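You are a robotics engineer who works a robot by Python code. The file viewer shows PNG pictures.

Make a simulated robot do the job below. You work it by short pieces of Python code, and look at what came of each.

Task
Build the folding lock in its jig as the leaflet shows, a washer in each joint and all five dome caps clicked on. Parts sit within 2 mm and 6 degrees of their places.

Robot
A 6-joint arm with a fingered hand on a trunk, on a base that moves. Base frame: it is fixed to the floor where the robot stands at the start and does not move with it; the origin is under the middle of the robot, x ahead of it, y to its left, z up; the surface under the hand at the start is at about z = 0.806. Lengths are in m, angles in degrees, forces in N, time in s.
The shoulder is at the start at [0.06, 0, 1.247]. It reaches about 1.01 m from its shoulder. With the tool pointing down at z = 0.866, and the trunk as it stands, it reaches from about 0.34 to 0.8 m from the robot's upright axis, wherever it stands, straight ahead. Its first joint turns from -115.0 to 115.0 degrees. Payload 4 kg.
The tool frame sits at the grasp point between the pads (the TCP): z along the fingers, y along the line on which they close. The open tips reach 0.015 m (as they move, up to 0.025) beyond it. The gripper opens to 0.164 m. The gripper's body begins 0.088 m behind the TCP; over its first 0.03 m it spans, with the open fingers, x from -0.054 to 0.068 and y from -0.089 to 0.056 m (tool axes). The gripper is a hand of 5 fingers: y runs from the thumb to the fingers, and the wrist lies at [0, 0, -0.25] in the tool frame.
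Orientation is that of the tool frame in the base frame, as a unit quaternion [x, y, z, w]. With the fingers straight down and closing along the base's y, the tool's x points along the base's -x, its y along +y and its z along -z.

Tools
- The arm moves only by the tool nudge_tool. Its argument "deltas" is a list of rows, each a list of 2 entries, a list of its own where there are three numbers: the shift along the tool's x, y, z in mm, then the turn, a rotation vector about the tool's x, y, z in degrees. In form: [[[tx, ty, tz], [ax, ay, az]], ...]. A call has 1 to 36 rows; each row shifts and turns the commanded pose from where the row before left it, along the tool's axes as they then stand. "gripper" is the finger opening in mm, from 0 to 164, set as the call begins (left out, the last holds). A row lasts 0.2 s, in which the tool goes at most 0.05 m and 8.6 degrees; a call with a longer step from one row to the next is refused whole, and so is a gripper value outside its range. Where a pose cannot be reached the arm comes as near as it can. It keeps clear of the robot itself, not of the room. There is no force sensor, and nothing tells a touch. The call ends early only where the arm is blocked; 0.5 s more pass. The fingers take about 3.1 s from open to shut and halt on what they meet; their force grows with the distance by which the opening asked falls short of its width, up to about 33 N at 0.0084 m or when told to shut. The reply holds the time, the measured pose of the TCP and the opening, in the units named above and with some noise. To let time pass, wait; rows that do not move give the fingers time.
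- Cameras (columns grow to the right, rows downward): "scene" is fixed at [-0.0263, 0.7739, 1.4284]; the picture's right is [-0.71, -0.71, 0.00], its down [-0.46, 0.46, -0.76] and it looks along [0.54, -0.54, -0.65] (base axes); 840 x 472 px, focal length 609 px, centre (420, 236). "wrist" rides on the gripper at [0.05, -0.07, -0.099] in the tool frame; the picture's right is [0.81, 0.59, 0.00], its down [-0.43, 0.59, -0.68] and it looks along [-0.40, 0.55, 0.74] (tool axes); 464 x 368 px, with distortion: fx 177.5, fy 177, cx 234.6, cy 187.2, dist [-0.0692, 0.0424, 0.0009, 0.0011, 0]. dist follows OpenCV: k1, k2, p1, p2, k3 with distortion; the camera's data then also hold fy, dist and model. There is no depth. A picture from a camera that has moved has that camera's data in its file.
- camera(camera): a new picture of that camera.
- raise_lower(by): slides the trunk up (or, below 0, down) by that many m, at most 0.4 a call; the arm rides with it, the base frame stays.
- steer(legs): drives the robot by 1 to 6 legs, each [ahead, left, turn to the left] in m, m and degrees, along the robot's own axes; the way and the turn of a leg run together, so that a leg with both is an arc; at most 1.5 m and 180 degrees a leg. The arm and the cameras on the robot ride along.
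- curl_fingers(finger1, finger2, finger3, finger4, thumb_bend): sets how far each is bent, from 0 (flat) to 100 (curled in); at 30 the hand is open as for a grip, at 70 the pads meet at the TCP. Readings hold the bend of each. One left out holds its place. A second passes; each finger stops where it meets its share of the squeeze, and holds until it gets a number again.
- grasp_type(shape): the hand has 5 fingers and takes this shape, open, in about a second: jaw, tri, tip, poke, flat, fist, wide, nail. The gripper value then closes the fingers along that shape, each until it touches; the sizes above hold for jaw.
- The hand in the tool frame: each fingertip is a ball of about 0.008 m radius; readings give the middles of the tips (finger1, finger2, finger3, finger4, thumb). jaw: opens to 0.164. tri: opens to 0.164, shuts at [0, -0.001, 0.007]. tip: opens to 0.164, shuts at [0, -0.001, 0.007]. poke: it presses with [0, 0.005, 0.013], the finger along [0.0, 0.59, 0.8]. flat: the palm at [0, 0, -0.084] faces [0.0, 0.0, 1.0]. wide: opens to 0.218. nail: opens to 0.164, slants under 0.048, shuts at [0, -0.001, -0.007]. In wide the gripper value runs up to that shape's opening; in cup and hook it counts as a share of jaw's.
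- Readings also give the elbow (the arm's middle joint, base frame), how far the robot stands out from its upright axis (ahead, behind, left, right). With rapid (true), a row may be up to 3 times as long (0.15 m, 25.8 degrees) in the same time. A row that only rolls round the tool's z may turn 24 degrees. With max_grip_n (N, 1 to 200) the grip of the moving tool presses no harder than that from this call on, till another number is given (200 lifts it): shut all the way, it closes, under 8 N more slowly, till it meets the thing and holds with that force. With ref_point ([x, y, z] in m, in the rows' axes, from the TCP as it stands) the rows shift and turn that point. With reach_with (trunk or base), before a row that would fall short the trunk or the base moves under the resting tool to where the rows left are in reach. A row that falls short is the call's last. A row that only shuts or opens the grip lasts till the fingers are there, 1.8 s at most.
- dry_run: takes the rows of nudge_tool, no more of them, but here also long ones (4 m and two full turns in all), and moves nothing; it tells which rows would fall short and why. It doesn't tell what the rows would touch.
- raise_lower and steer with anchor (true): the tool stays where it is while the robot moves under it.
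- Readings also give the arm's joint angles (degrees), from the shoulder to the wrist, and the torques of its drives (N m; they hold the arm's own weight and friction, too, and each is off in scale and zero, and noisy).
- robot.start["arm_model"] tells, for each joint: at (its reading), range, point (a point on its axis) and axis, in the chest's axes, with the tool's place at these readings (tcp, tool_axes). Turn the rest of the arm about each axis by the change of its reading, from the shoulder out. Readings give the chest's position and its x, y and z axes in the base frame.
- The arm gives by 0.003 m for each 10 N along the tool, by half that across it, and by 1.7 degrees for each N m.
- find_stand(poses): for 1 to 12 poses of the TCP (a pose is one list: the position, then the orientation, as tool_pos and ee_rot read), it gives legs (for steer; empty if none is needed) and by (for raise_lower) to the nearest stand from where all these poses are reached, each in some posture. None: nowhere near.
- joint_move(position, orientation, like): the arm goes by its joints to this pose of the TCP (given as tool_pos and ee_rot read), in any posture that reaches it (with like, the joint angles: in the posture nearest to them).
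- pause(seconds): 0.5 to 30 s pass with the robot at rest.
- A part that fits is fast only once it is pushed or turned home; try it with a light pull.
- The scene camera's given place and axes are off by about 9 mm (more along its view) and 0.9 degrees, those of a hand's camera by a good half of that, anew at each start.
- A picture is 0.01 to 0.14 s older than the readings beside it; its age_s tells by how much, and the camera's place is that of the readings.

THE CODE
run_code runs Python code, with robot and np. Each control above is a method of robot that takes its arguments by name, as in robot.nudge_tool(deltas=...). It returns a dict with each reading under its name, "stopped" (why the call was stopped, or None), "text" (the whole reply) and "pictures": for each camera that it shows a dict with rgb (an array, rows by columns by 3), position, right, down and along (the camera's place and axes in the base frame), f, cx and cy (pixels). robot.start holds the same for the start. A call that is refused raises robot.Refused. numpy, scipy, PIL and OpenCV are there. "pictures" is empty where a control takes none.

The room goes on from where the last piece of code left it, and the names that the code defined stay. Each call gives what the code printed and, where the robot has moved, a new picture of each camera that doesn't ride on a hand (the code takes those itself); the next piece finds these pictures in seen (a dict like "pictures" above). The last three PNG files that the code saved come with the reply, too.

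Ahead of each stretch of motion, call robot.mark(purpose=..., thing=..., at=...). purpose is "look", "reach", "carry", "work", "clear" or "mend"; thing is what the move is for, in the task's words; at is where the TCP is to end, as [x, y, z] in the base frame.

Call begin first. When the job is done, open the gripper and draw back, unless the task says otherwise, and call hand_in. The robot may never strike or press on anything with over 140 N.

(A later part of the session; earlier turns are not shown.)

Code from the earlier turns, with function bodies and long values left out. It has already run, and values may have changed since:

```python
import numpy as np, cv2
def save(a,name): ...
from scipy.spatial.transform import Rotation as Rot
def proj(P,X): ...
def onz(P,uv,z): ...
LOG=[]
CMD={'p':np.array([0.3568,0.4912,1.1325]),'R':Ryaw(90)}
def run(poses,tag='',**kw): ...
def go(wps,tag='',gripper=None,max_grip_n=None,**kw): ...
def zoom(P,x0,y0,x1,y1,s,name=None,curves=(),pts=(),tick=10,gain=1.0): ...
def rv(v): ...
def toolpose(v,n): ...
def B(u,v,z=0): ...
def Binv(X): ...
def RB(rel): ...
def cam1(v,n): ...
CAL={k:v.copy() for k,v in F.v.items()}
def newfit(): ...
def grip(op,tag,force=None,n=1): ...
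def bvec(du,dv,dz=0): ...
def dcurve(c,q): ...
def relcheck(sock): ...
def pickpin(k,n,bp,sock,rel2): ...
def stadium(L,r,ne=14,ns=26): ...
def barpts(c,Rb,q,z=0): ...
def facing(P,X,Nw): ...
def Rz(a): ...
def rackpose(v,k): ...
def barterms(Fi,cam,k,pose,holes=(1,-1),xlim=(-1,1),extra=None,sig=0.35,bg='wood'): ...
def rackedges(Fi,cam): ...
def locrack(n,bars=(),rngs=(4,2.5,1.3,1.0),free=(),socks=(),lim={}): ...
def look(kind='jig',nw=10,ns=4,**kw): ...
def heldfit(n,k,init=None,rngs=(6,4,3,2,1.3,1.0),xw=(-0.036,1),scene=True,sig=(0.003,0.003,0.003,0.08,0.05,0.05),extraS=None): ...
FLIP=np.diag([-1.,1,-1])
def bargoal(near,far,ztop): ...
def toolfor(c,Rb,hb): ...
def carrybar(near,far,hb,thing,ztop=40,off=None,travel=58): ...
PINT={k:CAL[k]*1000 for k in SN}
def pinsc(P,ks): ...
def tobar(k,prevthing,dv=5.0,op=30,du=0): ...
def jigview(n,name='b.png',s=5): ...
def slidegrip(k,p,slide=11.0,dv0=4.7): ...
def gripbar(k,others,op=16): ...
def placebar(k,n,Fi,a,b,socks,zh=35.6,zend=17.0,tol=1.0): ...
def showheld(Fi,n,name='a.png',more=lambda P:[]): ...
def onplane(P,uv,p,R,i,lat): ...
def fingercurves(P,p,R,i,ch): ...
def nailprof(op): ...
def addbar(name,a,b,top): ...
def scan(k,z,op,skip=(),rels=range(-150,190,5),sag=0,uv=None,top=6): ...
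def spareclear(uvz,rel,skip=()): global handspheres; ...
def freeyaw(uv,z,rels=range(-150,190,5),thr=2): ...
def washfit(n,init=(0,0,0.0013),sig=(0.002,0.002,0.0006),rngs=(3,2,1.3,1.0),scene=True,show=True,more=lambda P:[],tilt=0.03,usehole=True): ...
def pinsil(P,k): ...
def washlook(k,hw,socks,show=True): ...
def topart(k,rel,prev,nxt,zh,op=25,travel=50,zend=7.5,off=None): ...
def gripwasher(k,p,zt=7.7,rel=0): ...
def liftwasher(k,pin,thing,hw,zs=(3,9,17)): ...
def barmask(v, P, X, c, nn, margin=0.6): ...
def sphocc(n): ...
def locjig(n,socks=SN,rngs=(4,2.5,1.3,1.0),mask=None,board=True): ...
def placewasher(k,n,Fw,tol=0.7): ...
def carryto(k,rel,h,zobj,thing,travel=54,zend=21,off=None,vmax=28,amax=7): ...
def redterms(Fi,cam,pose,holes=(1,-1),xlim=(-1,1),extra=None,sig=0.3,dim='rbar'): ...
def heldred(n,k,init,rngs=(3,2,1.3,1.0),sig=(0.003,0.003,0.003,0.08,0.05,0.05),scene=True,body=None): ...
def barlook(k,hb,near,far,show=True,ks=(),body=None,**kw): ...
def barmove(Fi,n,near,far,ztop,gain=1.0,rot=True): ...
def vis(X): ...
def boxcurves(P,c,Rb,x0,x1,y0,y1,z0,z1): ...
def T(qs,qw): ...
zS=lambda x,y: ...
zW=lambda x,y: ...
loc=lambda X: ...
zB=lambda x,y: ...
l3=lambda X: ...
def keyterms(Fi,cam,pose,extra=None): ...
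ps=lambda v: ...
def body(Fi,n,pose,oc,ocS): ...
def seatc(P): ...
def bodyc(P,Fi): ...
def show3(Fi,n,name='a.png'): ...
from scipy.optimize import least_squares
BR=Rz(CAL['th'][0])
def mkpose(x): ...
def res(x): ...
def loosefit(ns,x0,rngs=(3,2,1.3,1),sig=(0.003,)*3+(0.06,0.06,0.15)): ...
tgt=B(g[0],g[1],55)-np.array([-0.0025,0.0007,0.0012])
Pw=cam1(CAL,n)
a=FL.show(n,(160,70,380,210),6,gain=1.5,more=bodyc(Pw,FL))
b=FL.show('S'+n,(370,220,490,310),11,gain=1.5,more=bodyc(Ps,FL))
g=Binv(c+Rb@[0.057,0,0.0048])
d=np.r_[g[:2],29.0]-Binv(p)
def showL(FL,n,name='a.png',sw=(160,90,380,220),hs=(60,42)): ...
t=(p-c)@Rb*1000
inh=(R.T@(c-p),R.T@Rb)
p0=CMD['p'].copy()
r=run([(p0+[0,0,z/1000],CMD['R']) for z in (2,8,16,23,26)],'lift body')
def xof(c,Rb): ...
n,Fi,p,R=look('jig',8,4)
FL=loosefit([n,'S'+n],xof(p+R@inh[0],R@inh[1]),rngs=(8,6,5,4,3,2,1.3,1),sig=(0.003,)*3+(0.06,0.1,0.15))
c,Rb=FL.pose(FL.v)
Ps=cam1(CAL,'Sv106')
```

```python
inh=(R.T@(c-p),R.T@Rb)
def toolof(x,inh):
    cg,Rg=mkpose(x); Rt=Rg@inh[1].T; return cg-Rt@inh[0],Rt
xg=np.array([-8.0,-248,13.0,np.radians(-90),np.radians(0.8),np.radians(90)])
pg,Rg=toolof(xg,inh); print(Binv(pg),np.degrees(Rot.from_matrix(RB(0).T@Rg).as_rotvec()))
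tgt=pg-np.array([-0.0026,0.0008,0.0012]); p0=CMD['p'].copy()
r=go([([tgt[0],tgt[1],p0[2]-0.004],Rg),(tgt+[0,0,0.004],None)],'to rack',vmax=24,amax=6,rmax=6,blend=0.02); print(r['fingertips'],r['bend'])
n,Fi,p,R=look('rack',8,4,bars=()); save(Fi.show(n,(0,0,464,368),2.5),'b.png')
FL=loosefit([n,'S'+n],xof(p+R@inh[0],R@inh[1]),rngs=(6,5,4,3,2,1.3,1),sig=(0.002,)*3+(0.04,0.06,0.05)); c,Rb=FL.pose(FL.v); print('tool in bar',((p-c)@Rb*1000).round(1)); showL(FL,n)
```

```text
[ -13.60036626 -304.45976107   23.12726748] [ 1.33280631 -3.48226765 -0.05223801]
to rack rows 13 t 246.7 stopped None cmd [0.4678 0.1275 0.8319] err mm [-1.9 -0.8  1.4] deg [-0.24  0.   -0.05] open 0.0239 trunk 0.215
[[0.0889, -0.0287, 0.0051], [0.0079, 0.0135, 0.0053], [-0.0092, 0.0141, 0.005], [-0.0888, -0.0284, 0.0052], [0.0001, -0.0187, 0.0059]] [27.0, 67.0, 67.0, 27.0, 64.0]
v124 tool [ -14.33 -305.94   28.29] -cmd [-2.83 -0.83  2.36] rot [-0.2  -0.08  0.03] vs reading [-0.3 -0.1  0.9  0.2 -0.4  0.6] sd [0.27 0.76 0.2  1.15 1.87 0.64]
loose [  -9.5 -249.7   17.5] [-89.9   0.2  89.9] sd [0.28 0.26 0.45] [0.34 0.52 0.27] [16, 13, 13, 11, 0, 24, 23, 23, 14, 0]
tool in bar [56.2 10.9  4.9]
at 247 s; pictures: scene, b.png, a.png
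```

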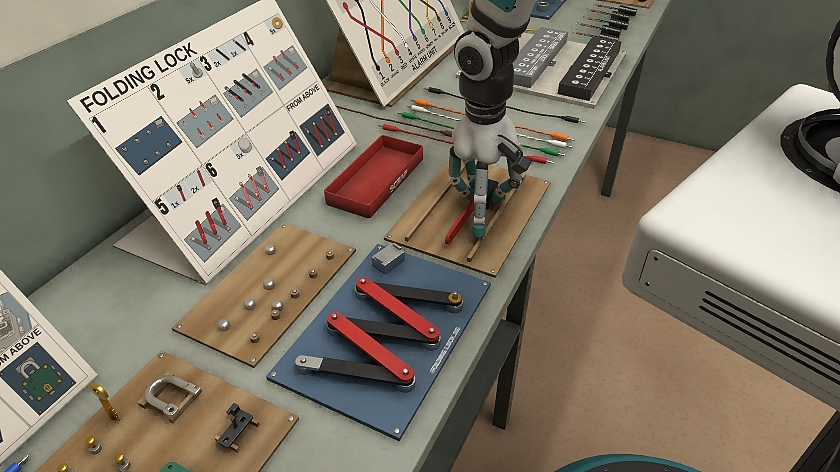

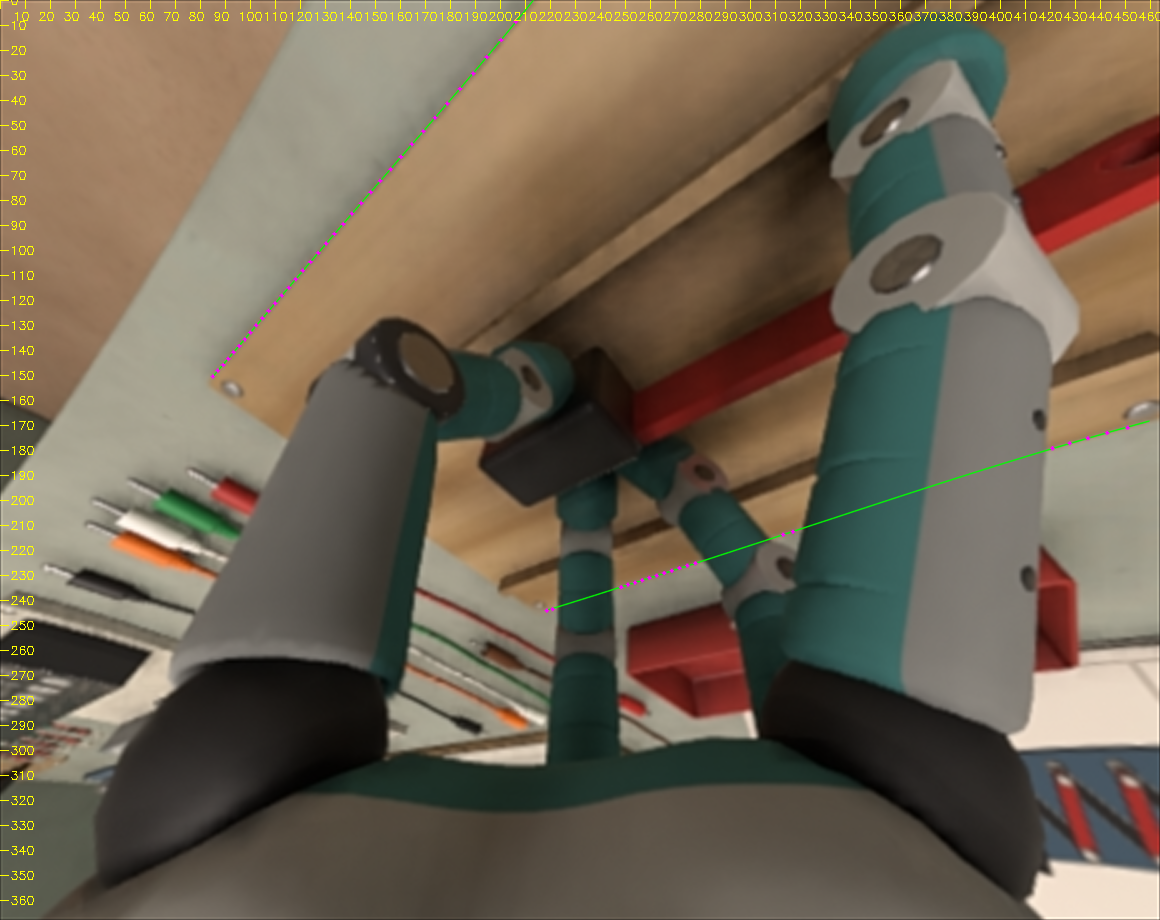

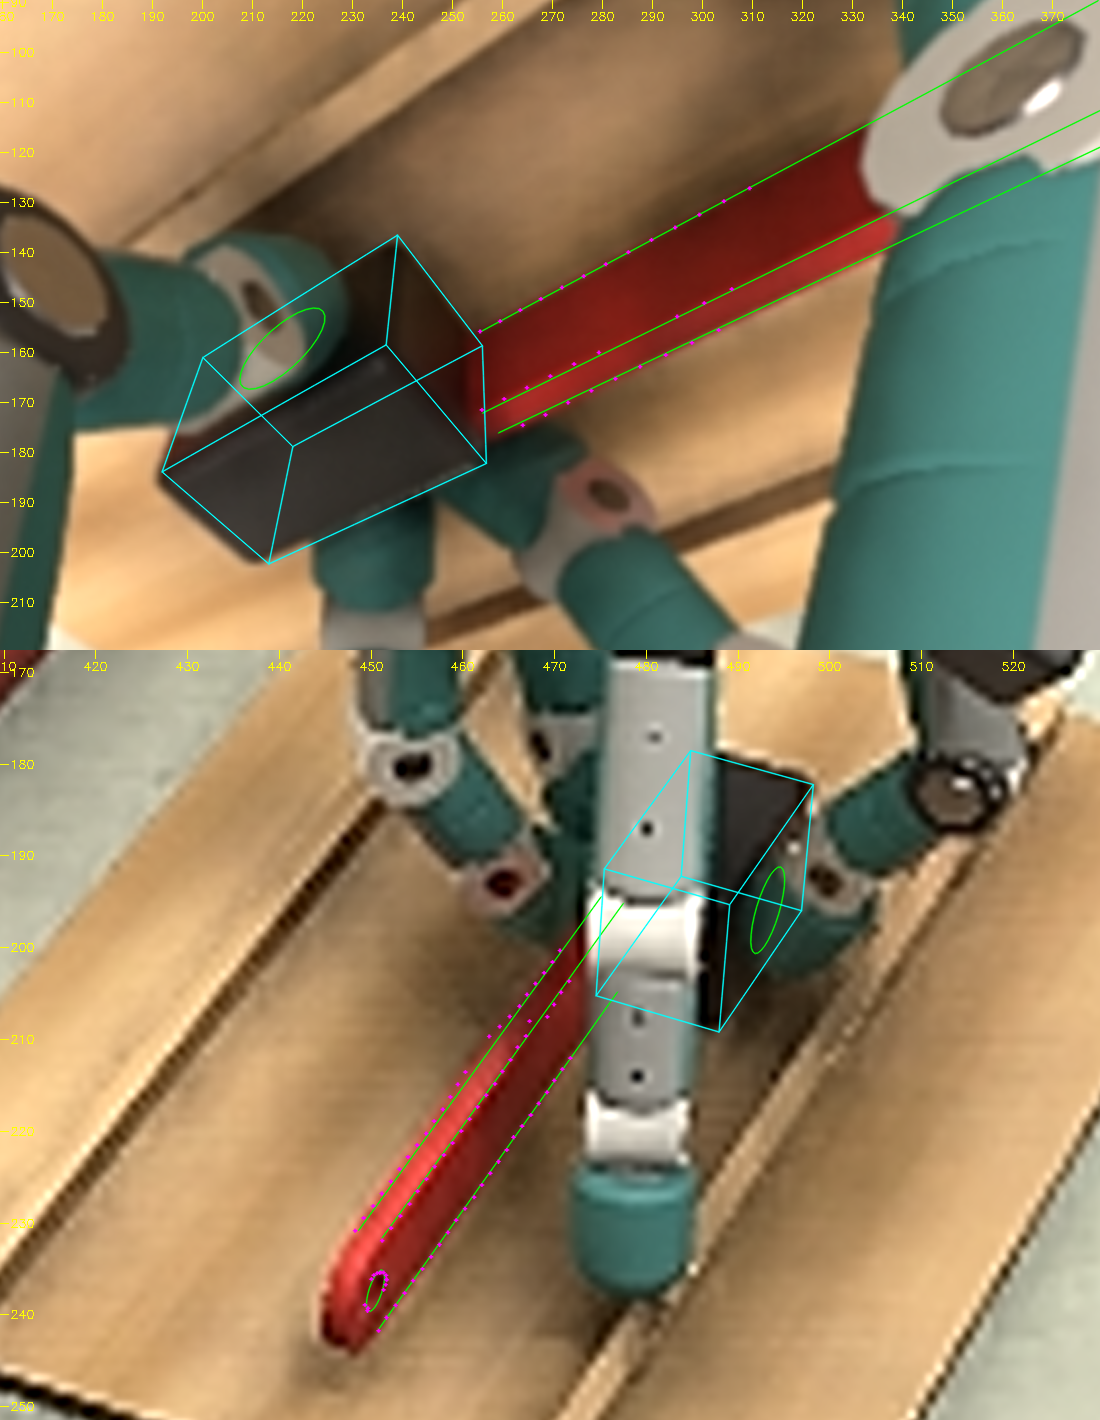

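```python
inh=(R.T@(c-p),R.T@Rb); p0=CMD['p'].copy()
r=run([(p0+bvec(0.6,0,-3),CMD['R']),(p0+bvec(1,0,-5.0),CMD['R'])],'set down'); print(r['joint torques'],LOG[-2]['joint torques'])
n,Fi,p,R=look('rack',8,4,bars=())
FL=loosefit([n,'S'+n],xof(p+R@inh[0],R@inh[1]),sig=(0.002,)*3+(0.04,0.06,0.05)); c,Rb=FL.pose(FL.v)
if FL.x[2]<14.5:
    r=grip(46,'release'); print(r['fingertips'],r['bend'])
    n,Fi,p,R=look('rack',8,4,bars=()); FL=loosefit([n,'S'+n],FL.x,rngs=(6,5,4,3,2,1.3,1),sig=(0.002,)*3+(0.04,0.06,0.05)); c,Rb=FL.pose(FL.v)
print('tool in bar',((p-c)@Rb*1000).round(1)); showL(FL,n)
```

```text
set down rows 2 t 247.3 stopped None cmd [0.4688 0.1278 0.8269] err mm [-3.8 -0.6  5.1] deg [-0.08  0.03 -0.05] open 0.024 trunk 0.215
[1.62, -21.07, -0.32, -6.24, 0.01, 0.02, -0.16] [1.01, -22.32, -0.29, -6.63, -0.17, -0.06, -0.1]
v125 tool [ -12.85 -305.     25.31] -cmd [-2.67  0.21  4.38] rot [-0.17  0.01  0.07] vs reading [ 0.3  0.1 -0.7 -1.1 -0.1  1.2] sd [0.27 0.76 0.19 1.11 1.87 0.62]
loose [  -8.9 -249.3   15.8] [-90.   0.  90.] sd [0.28 0.3  0.44] [0.35 0.54 0.27] [16, 14, 12, 7, 0, 23, 25, 22, 11, 0]
tool in bar [55.7  9.6  3.9]
at 247 s; pictures: scene, a.png
```

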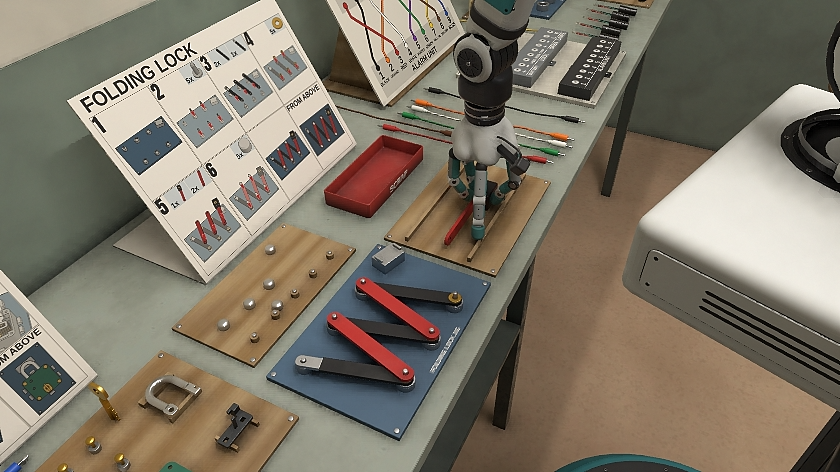

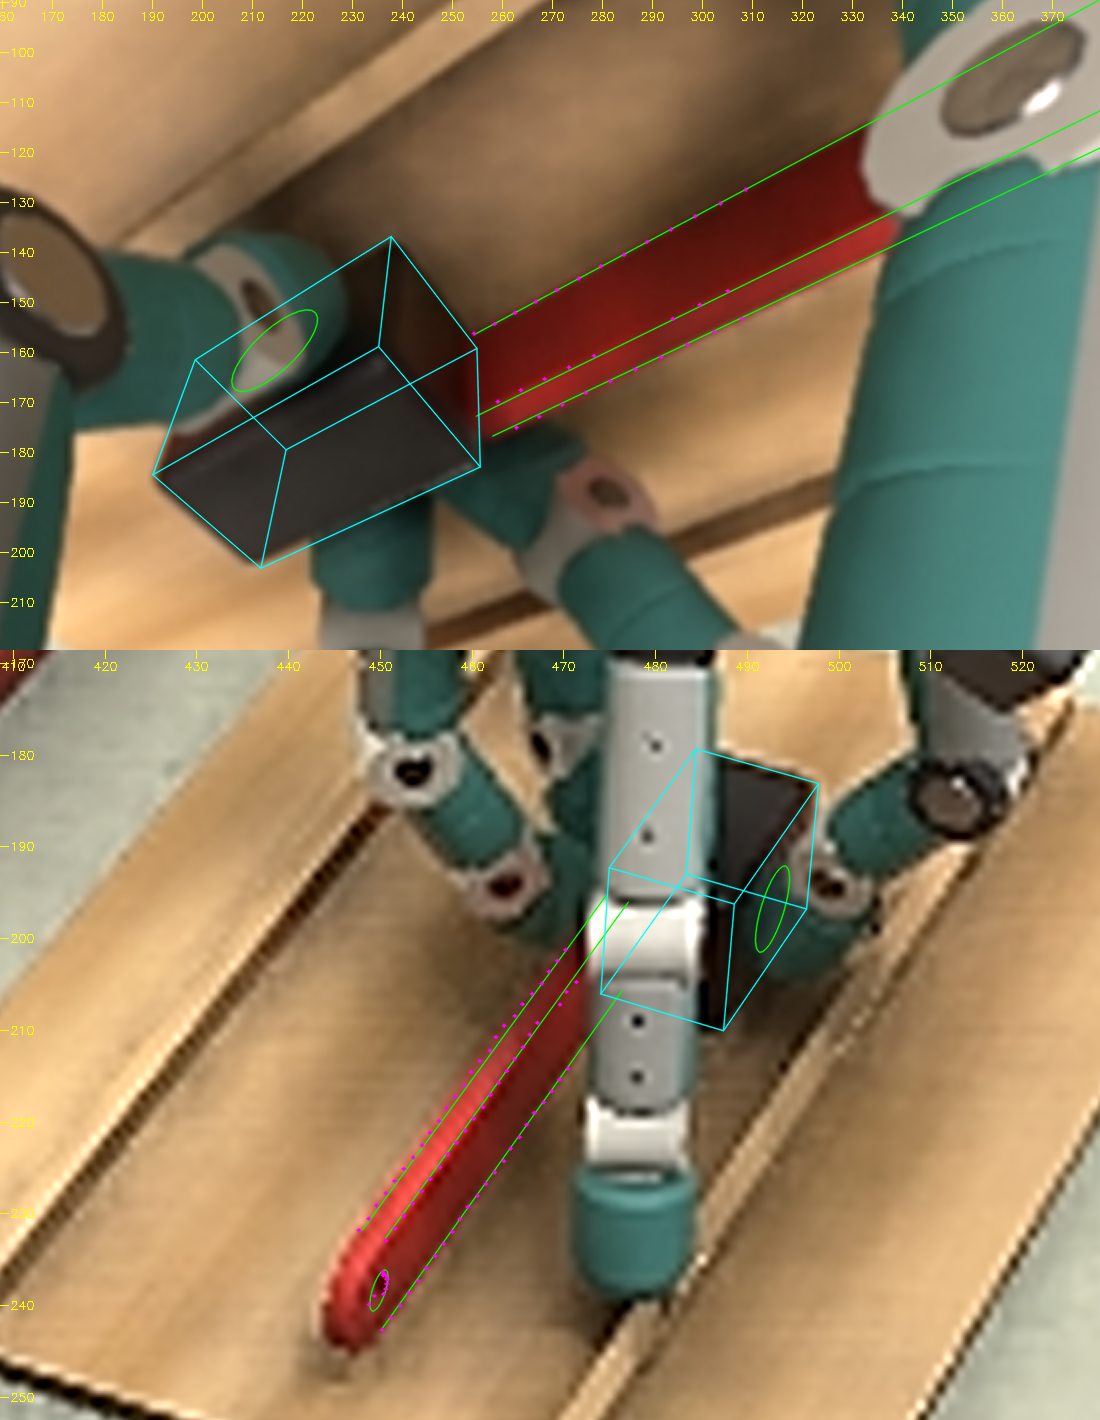

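```python
r=grip(46,'release'); print(r['fingertips'],r['bend'])
n,Fi,p,R=look('rack',8,4,bars=()); FL=loosefit([n,'S'+n],FL.x,rngs=(6,5,4,3,2,1.3,1),sig=(0.002,)*3+(0.04,0.06,0.05)); c,Rb=FL.pose(FL.v)
print('tool in bar',((p-c)@Rb*1000).round(1)); showL(FL,n)
print([Binv(c+Rb@np.array(X)/1000).round(1) for X in [(57,-14.3,-5),(57,-14.3,19),(57,14.3,19)]], [Binv(p+R@np.array(t)).round(1) for t in r['fingertips']])
```

```text
release rows 1 t 249.0 stopped None cmd [0.4688 0.1278 0.8269] err mm [-4.2 -0.4  2.6] deg [-0.2   0.26  0.1 ] open 0.046 trunk 0.215
[[0.1118, -0.0355, -0.0091], [0.0179, 0.0252, 0.007], [-0.0178, 0.0248, 0.0065], [-0.1117, -0.0366, -0.0118], [0.0007, -0.0309, 0.007]] [0.0, 59.0, 59.0, 0.0, 59.0]
v126 tool [ -13.41 -304.36   24.38] -cmd [-3.4   0.64  3.45] rot [-0.21  0.14  0.06] vs reading [ 0.6  0.2  0.4 -0.5 -0.6  0.5] sd [0.27 0.76 0.2  1.23 1.87 0.63]
loose [  -8.2 -248.2   14.7] [-91.   -1.6  90. ] sd [0.07 0.19 0.12] [0.17 0.33 0.21] [19, 17, 18, 4, 25, 22, 23, 21, 10, 29]
tool in bar [56.5  8.1  4.2]
[array([  -4.3, -305.7,    2. ]), array([ -28.3, -305.2,    2. ]), array([ -28.2, -304.4,   30.6])] [array([ -48.8, -192.2,   27.3]), array([  11.6, -287. ,   15.6]), array([  11.2, -322.6,   18.4]), array([ -49.6, -415.1,   44.2]), array([ -44.5, -304.1,   18.2])]
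at 249 s; pictures: scene, a.png
```

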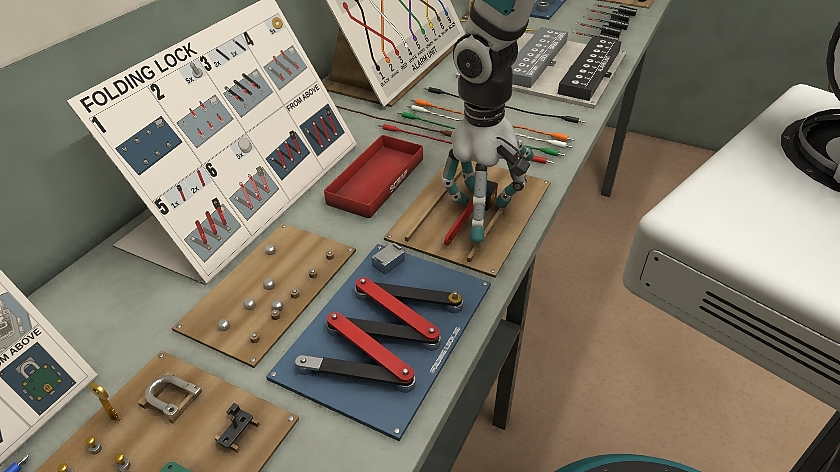

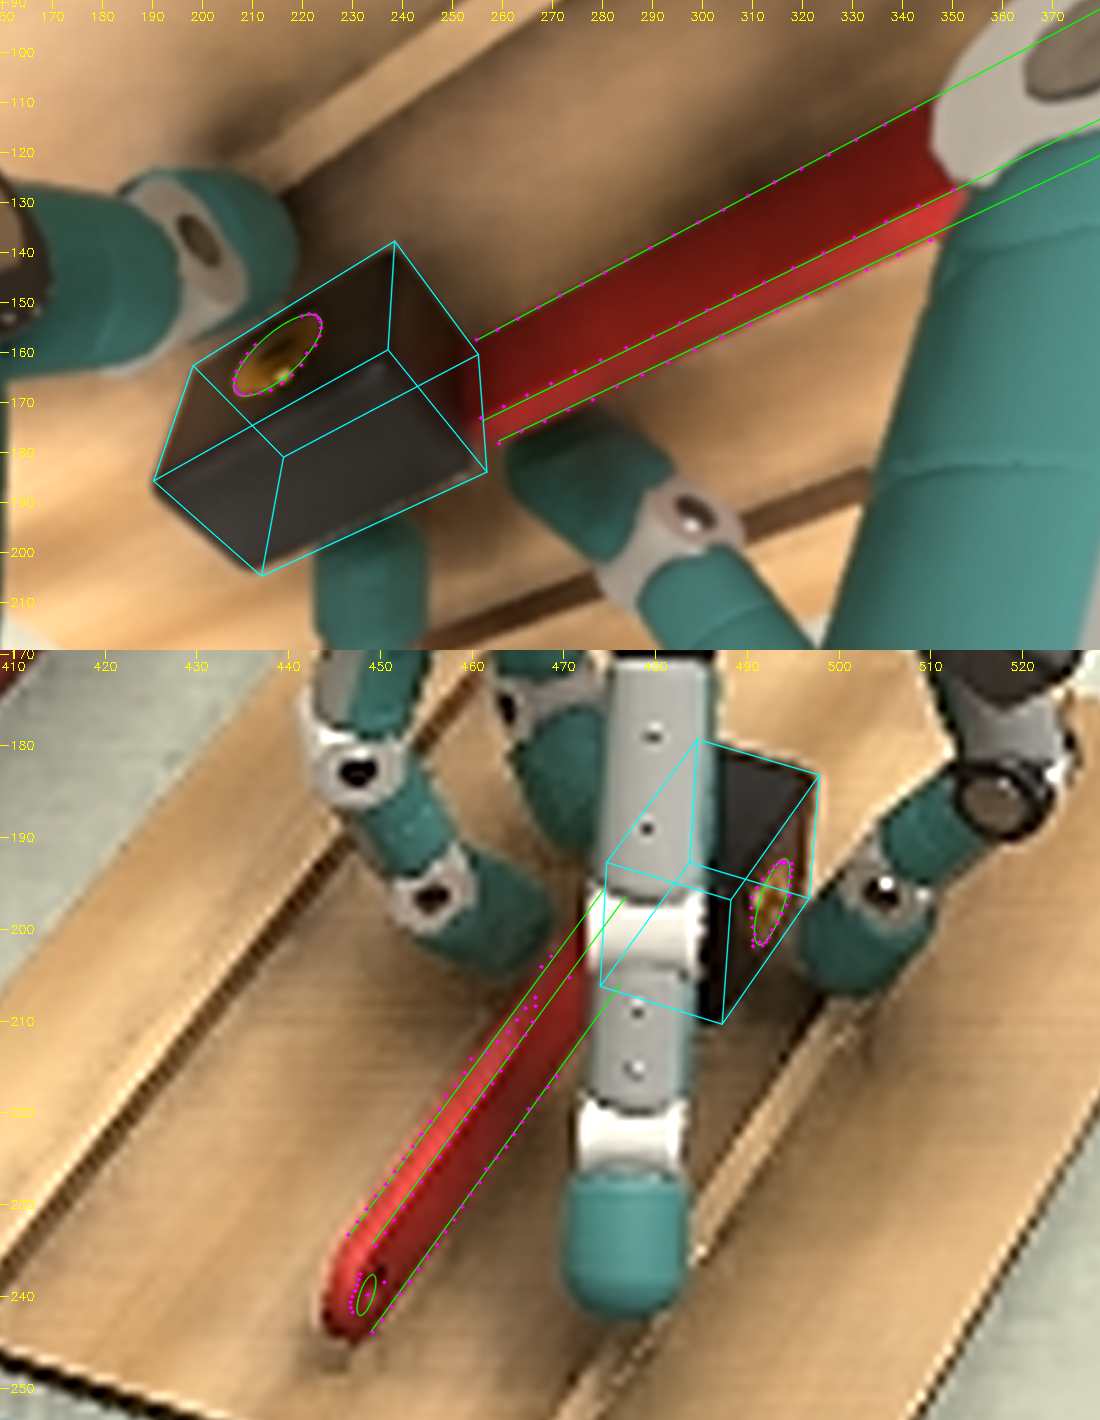

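```python
robot.mark(purpose='mend',thing='lock-body bar: tip it upright with the thumb',at=list(p+bvec(35,8,19)))
p0=CMD['p'].copy(); Rc=RB(-0.5)
key=np.array([(0,0,0),(2.0,5,5),(6.5,8,8.3),(14.2,8,13.8),(21.9,8,17.6),(29.7,8,19.6),(35.2,8,20.0)])
r=go([(p0+bvec(*k),Rc) for k in key[1:]],'tip over',vmax=5,amax=3,vend=2,blend=0.004); print(r['fingertips'],r['bend'])
n,Fi,p,R=look('rack',8,4,bars=())
P=cam1(CAL,n); save(zoom(P,0,0,464,368,2.5,gain=1.3),'a.png')
P=cam1(CAL,'S'+n); save(zoom(P,410,160,530,260,10,gain=1.3),'b.png')
```

```text
tip over rows 10 t 251.5 stopped None cmd [0.4997 0.1464 0.8469] err mm [-2.9 -0.7  1.5] deg [-0.07 -0.09 -0.33] open 0.047 trunk 0.215
[[0.111, -0.0358, -0.0102], [0.0179, 0.0252, 0.007], [-0.0178, 0.0248, 0.0065], [-0.1133, -0.0375, -0.0105], [0.0005, -0.0293, 0.0058]] [0.0, 59.0, 59.0, 0.0, 58.0]
v127 tool [  21.96 -297.28   42.87] -cmd [-2.95 -0.18  1.95] rot [-0.07 -0.16 -0.29] vs reading [-0.3 -0.1  0.6 -0.4 -0.   0.2] sd [0.31 0.76 0.1  1.23 1.88 0.71]
at 251 s; pictures: scene, a.png, b.png
```

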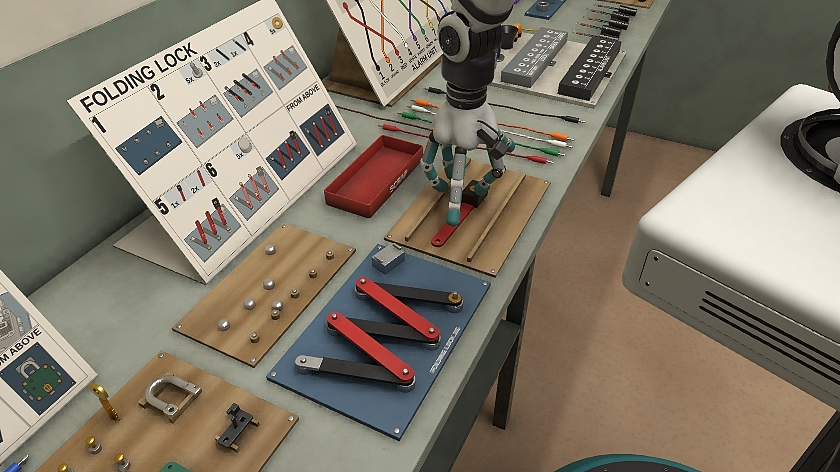

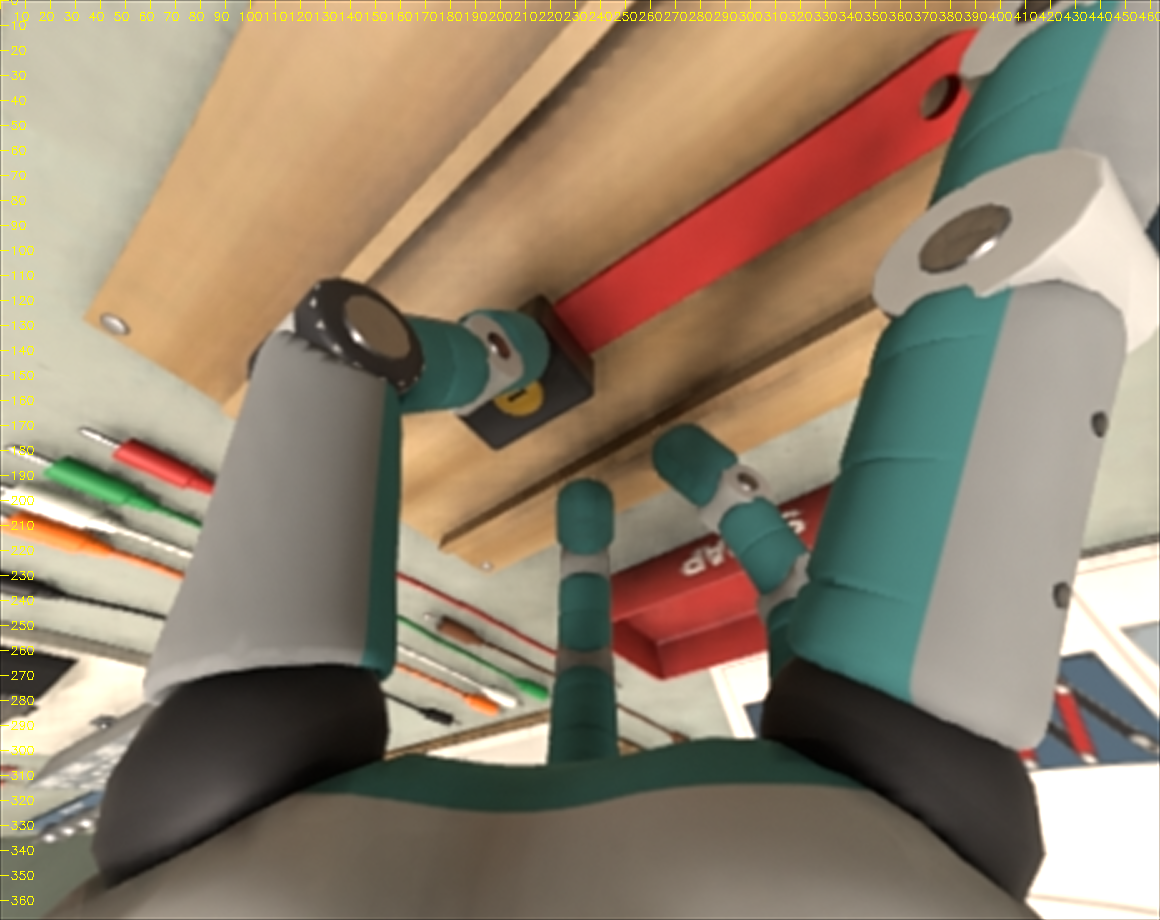

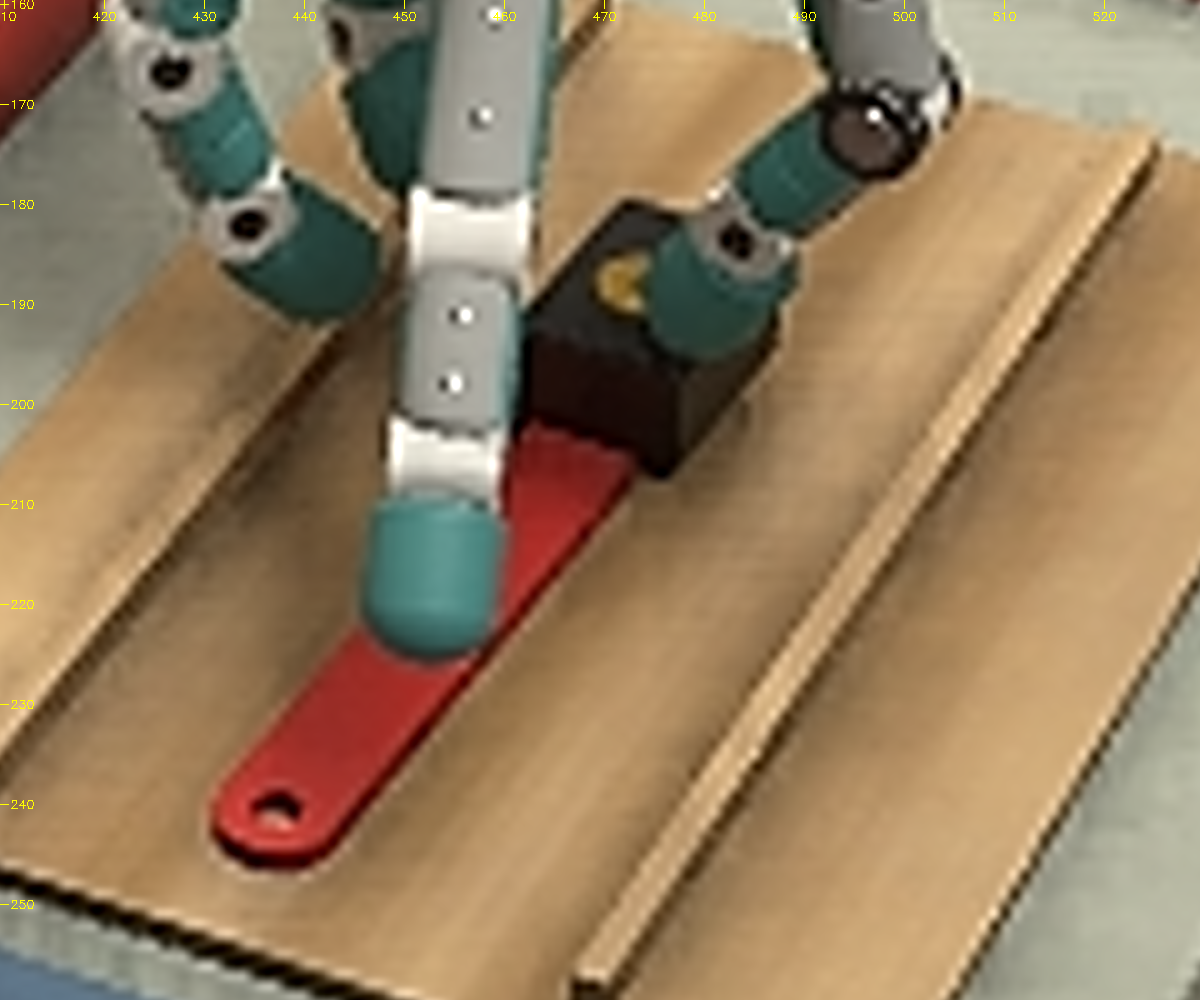

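```python
Pw=cam1(CAL,n); Ps=cam1(CAL,'S'+n)
obs=[(Pw,(-65,0,0),(375,38)),(Ps,(-65,0,0),(436.7,240)),(Pw,(62.15,0,19.5),(206.5,158.5)),(Pw,(42.5,10,0),(236.5,140.5)),(Pw,(42.5,-10,0),(221.5,122))]
s=least_squares(res,[10,-248,5,np.radians(-90),0,0]); print(s.x[:3].round(1),np.degrees(s.x[3:]).round(1),s.fun.round(1))
def flatfit(n,x0,rngs=(4,3,2,1.3,1),sig=(0.003,)*3+(0.06,0.02,0.02)):
    Fi=newfit(); Fi.add('lp',np.r_[np.array(x0[:3])/1000,x0[3:]],sig)
    pose=lambda v:mkpose(np.r_[v['lp'][:3]*1000,v['lp'][3:]]); oc=sphocc(n); ocS=lambda v,P,X,c,nn:oc(v,dict(P,tag='S'),X,c,nn)
    redterms(Fi,n,pose,holes=(-1,),xlim=(-1,0.04),extra=oc); redterms(Fi,'S'+n,pose,holes=(-1,),xlim=(-1,0.04),extra=ocS,sig=0.4); keyterms(Fi,n,pose,extra=oc)
    Fi.solve(rngs); Fi.pose=pose; x=np.r_[Fi.v['lp'][:3]*1000,Fi.v['lp'][3:]]; Fi.x=x
    print('flat',x[:3].round(1),np.degrees(x[3:]).round(1),'sd',(Fi.sd['lp'][:3]*1000).round(2),np.degrees(Fi.sd['lp'][3:]).round(2),[int(t['ok'].sum()) for t in Fi.terms]); return Fi
FL=flatfit(n,np.r_[s.x[:4],0,0]); showL(FL,n,sw=(170,10,390,190))
```

```text
[   8.9 -248.5    3.2] [-93.   -0.2  -2.1] [ 0.5  0.1  0.4  0.8  1.2 -1.2 -1.5  0.7 -0.5  0.9]
flat [   8.7 -248.9    3.9] [-93.1  -0.1   0.3] sd [0.09 0.11 0.18] [0.13 0.26 0.35] [22, 13, 13, 25, 11, 5, 6, 23, 10]
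at 251 s; pictures: a.png
```

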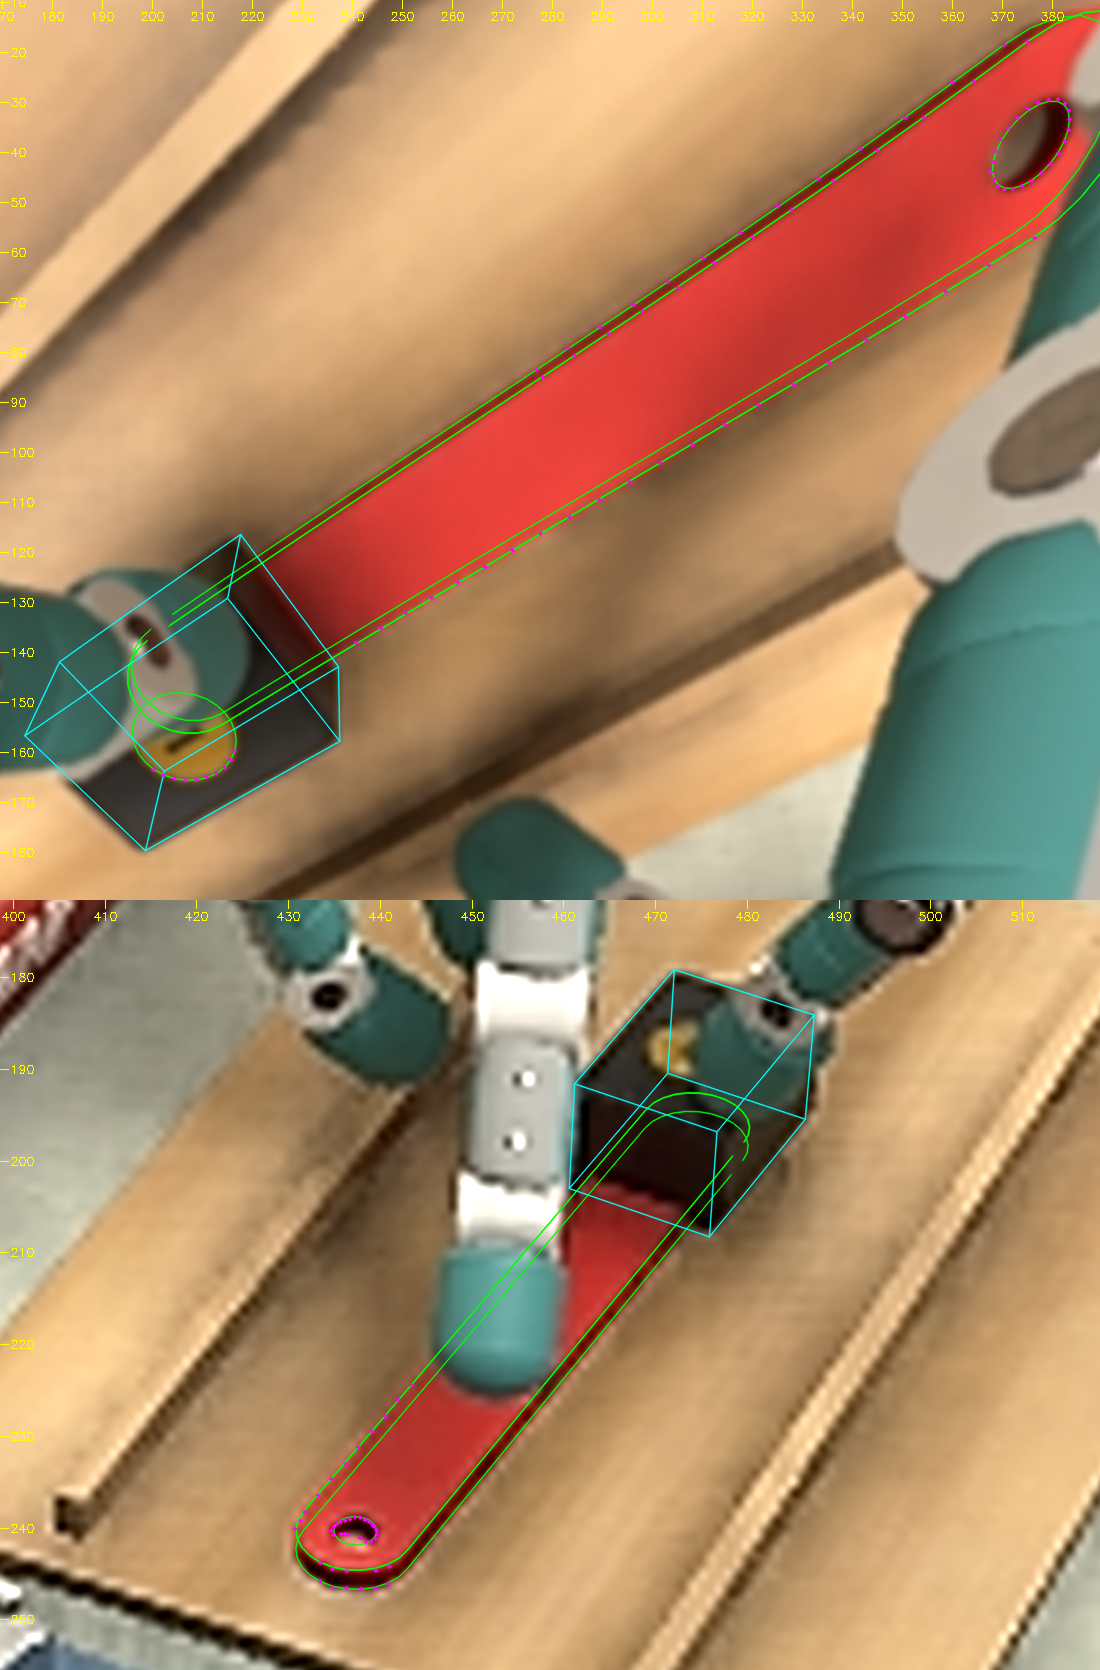

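```python
c,Rb=FL.pose(FL.v); g=Binv(c+Rb@[0.059,0.0025,0.0183]); d=g-Binv(p); print(g,d)
robot.mark(purpose='mend',thing='lock-body bar: grip it by its body',at=list(B(*g)))
Rc=RB(90+np.degrees(FL.x[3]))
r=go([(CMD['p']+bvec(d[0],d[1],-3),Rc),(CMD['p']+bvec(*d),None)],'down body',vmax=10,amax=4,vend=2,blend=0.006); print(r['fingertips'],r['bend'])
n,Fi,p,R=look('rack',8,4,bars=()); FL=flatfit(n,FL.x); c,Rb=FL.pose(FL.v); t=(p-c)@Rb*1000; print('tool in bar',t.round(1))
if np.abs(t-[59,2.5,18.3]).max()<2:
    r=grip(16,'grip body'); print(r['fingertips'],r['bend'])
    n,Fi,p,R=look('rack',8,4,bars=()); FL=flatfit(n,FL.x,rngs=(6,5,4,3,2,1.3,1),sig=(0.003,)*3+(0.06,0.05,0.05)); c,Rb=FL.pose(FL.v); print('tool in bar',((p-c)@Rb*1000).round(1))
showL(FL,n,sw=(180,20,400,210))
```

```text
[   7.9409081  -307.9045572    22.37287998] [-14.02125028 -10.62577947 -20.50009494]
down body rows 5 t 253.0 stopped None cmd [0.4897 0.1319 0.8264] err mm [-1.9 -1.8  1.9] deg [-0.09  0.07 -0.  ] open 0.047 trunk 0.215
[[0.111, -0.0358, -0.0102], [0.0179, 0.0252, 0.007], [-0.0178, 0.0248, 0.0065], [-0.1133, -0.0375, -0.0105], [0.0005, -0.0293, 0.0058]] [0.0, 59.0, 59.0, 0.0, 58.0]
v128 tool [   8.01 -308.66   22.46] -cmd [-2.65 -0.87  2.03] rot [-0.13  0.01  0.08] vs reading [ 0.   0.   0.8 -0.6 -0.5  0.5] sd [0.29 0.76 0.12 1.4  1.9  0.74]
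flat [   9.  -249.6    3.5] [-93.1  -0.3   0.2] sd [0.17 0.2  0.33] [0.14 0.2  0.27] [14, 17, 18, 0, 18, 5, 6, 24, 29]
tool in bar [59.1  2.3 18.7]
grip body rows 1 t 254.3 stopped None cmd [0.4897 0.1319 0.8264] err mm [-2.2 -1.7  1.4] deg [-0.18  0.14 -0.  ] open 0.0334 trunk 0.215
[[0.1031, -0.0328, -0.0028], [0.0077, 0.0189, 0.0036], [-0.0072, 0.0191, 0.0036], [-0.1028, -0.0334, -0.0029], [-0.0005, -0.0227, 0.0047]] [14.0, 65.0, 66.0, 15.0, 62.0]
v129 tool [   7.86 -308.76   21.92] -cmd [-2.76 -1.01  1.49] rot [-0.17  0.04  0.08] vs reading [-0.1 -0.   0.3  0.1 -0.   1. ] sd [0.29 0.76 0.12 1.09 1.88 0.65]
flat [   9.8 -250.     3.9] [-92.9  -0.9   1.2] sd [0.17 0.21 0.33] [0.15 0.19 0.3 ] [12, 15, 14, 0, 19, 6, 6, 25, 29]
tool in bar [59.1  1.5 17.1]
at 254 s; pictures: scene, a.png
```

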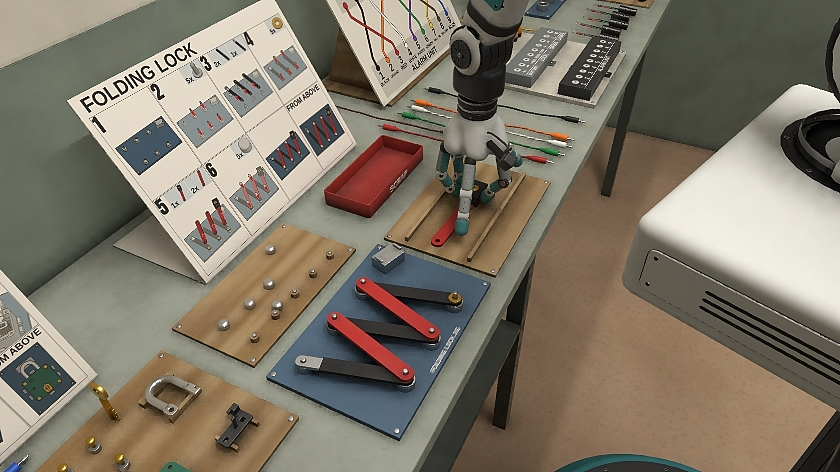

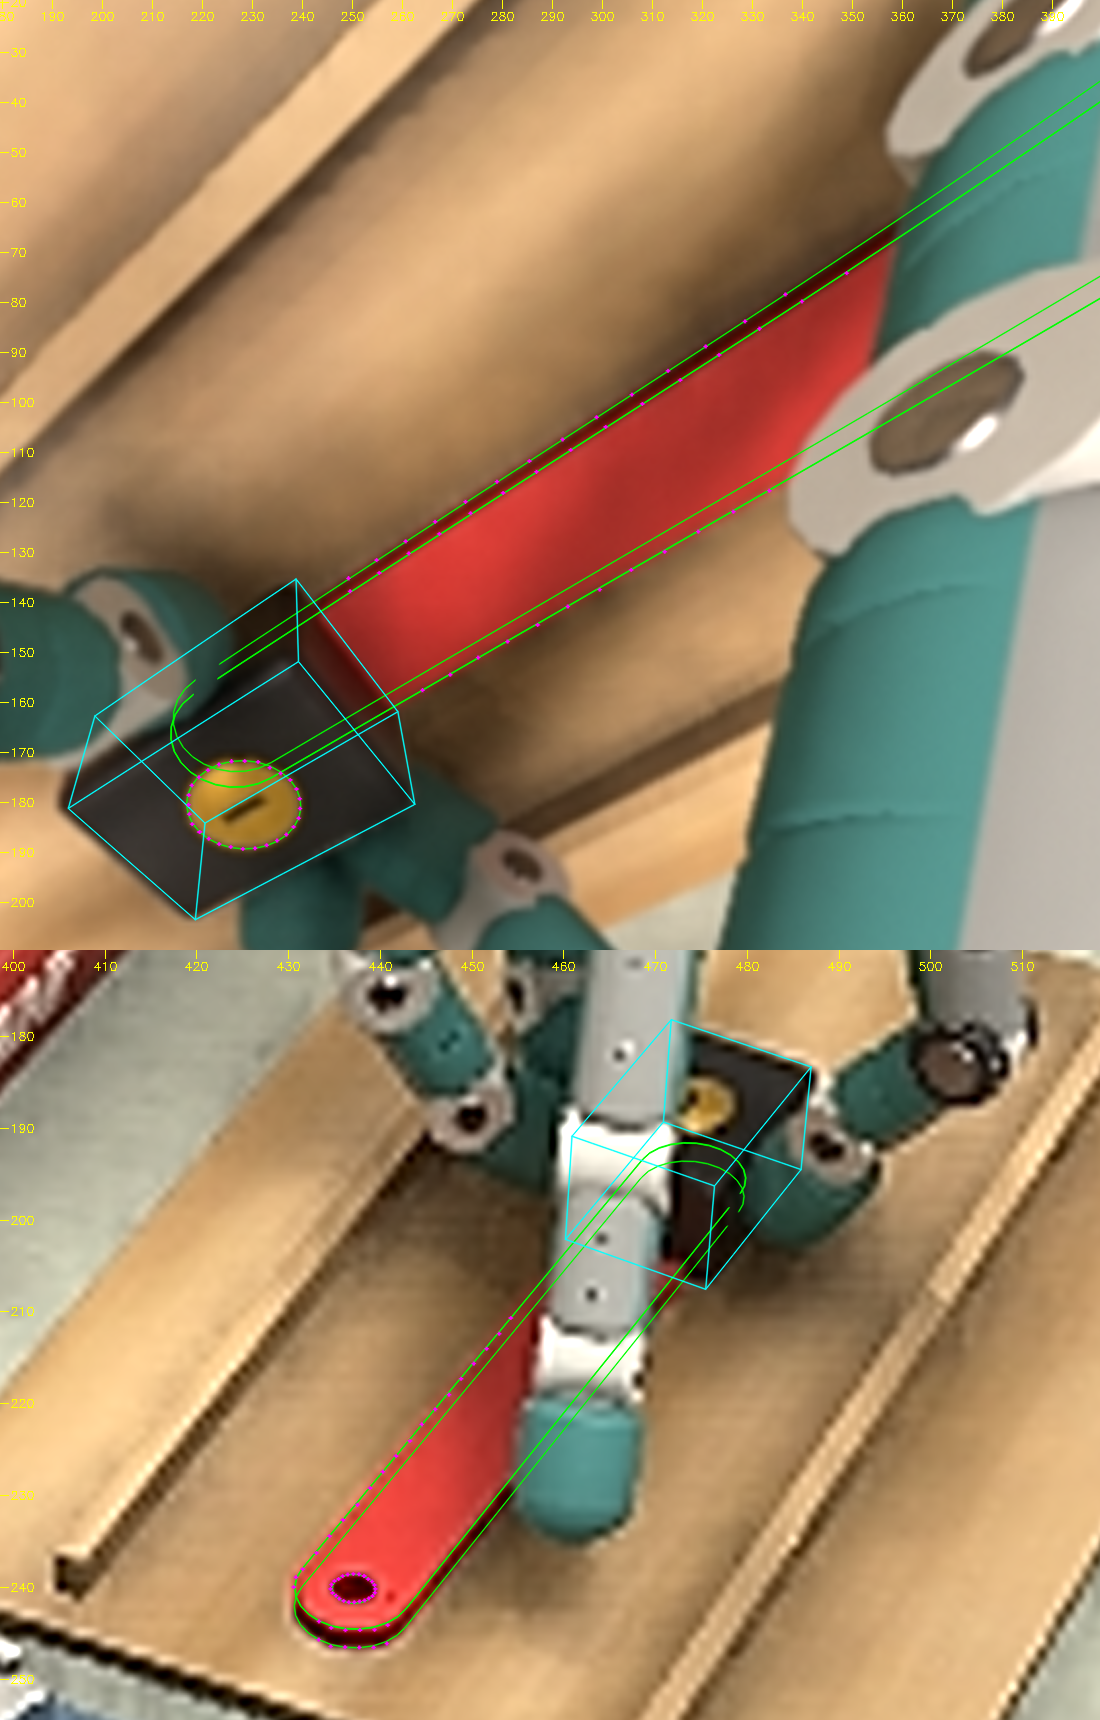

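```python
hb=np.r_[R.T@(c-p),Rot.from_matrix(R.T@Rb@FLIP.T).as_rotvec()]; print((hb[:3]*1000).round(1),np.degrees(hb[3:]).round(1))
cg,Rg=bargoal(PINT['N3'],PINT['seat'],23.4); robot.mark(purpose='carry',thing='lock-body bar',at=list(toolfor(cg,Rg,hb)[0]))
p0=CMD['p'].copy(); r=run([(p0+[0,0,z/1000],CMD['R']) for z in (2,8,16,23,27)],'lift R3'); print(r['fingertips'],r['bend'],r['opening'])
def heldred(n,k,init,rngs=(3,2,1.3,1.0),sig=(0.003,0.003,0.003,0.08,0.05,0.05),scene=True,body=None):
    Fi=newfit(); Fi.add('hb',init,sig)
    def pose(v):
        p,R=toolpose(v,n); return p+R@v['hb'][:3],R@rv(v['hb'][3:])@FLIP
    oc=sphocc(n)
    def ocS(v,P,X,c,nn): return oc(v,dict(P,tag='S'),X,c,nn)
    def ocW(v,P,X,c,nn): return oc(v,P,X,c,nn)|((c[:,0]>290)&(c[:,0]<328))
    xl=(-1,0.038) if k=='R3' else (-1,1)
    redterms(Fi,n,pose,holes=() if k=='R3' else (-1,),xlim=xl,extra=ocW)
    if scene: redterms(Fi,'S'+n,pose,holes=(-1,) if k=='R3' else (1,-1),xlim=xl,extra=ocS,sig=0.4)
    if body: body(Fi,n,pose,oc,ocS)
    Fi.solve(rngs); Fi.pose=pose; c,Rb=pose(Fi.v)
    print('held',(Fi.v['hb'][:3]*1000).round(2),np.degrees(Fi.v['hb'][3:]).round(2),'sd',(Fi.sd['hb'][:3]*1000).round(2),np.degrees(Fi.sd['hb'][3:]).round(2),[int(t['ok'].sum()) for t in Fi.terms])
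    print('holes (top) near',Binv(c-Rb[:,0]*0.065).round(2),'far',Binv(c+Rb[:,0]*0.065).round(2),'roll',np.degrees(Rb[2,1]).round(1))
    return Fi
n,Fi,p,R=look('rack',8,4,bars=())
best=None
for dp in (0,-3,-6,-9):
    a=np.radians(dp); ini=hb.copy(); ini[4]+=a; ini[:3]=np.array([0,0,0.005])+rv([0,a,0])@(hb[:3]-[0,0,0.005])
    F=heldred(n,'R3',ini,rngs=(4,3,2,1.3,1),body=body); sc=sum(t['ok'].sum() for t in F.terms)-0.3*F.cost
    if best is None or sc>best[0]: best=(sc,F)
Fi=best[1]; showL(Fi,n,sw=(180,20,400,210)); print(Fi.v['hb'])
```

```text
[58.8 -1.3 17.9] [-1.3 -0.7 -0.2]
lift R3 rows 5 t 255.8 stopped None cmd [0.4897 0.1319 0.8534] err mm [-3.9 -0.8  1.7] deg [-0.18  0.14 -0.  ] open 0.0329 trunk 0.215
[[0.0902, -0.0306, 0.0052], [0.0079, 0.0169, 0.005], [-0.0079, 0.017, 0.0044], [-0.0888, -0.0288, 0.0046], [0.0, -0.024, 0.0061]] [26.0, 66.0, 66.0, 27.0, 61.0] 0.0329
v130 tool [   7.45 -306.91   49.88] -cmd [-3.73  0.62  2.46] rot [-0.2   0.01  0.07] vs reading [-0.2  1.3  0.6 -0.8  0.3  1. ] sd [0.17 0.22 0.14 1.43 1.76 0.76]
held [58.5  -1.97 18.85] [-0.76 -1.3   0.42] sd [0.1  0.08 0.12] [0.25 0.18 0.12] [20, 15, 15, 20, 6, 6, 25, 29]
holes (top) near [  12.72 -183.6    29.15] far [   4.62 -313.3    32.52] roll 0.7
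held [58.5  -1.97 18.85] [-0.76 -1.3   0.42] sd [0.1  0.08 0.12] [0.25 0.18 0.12] [20, 15, 15, 20, 6, 6, 25, 29]
holes (top) near [  12.72 -183.59   29.15] far [   4.62 -313.3    32.53] roll 0.7
held [58.5  -1.97 18.85] [-0.77 -1.3   0.42] sd [0.1  0.08 0.12] [0.25 0.18 0.12] [20, 15, 15, 20, 6, 6, 25, 29]
holes (top) near [  12.72 -183.59   29.14] far [   4.62 -313.3    32.53] roll 0.7
held [57.75 -0.93 20.91] [-1.33 -3.06  1.08] sd [0.27 0.3  0.57] [0.36 0.5  0.27] [10, 13, 14, 17, 1, 1, 1, 29]
holes (top) near [  14.49 -184.55   25.1 ] far [   4.84 -313.98   32.45] roll 1.3
[ 0.05850164 -0.00197235  0.0188516  -0.01324827 -0.02271394  0.00730987]
at 256 s; pictures: scene, a.png
```

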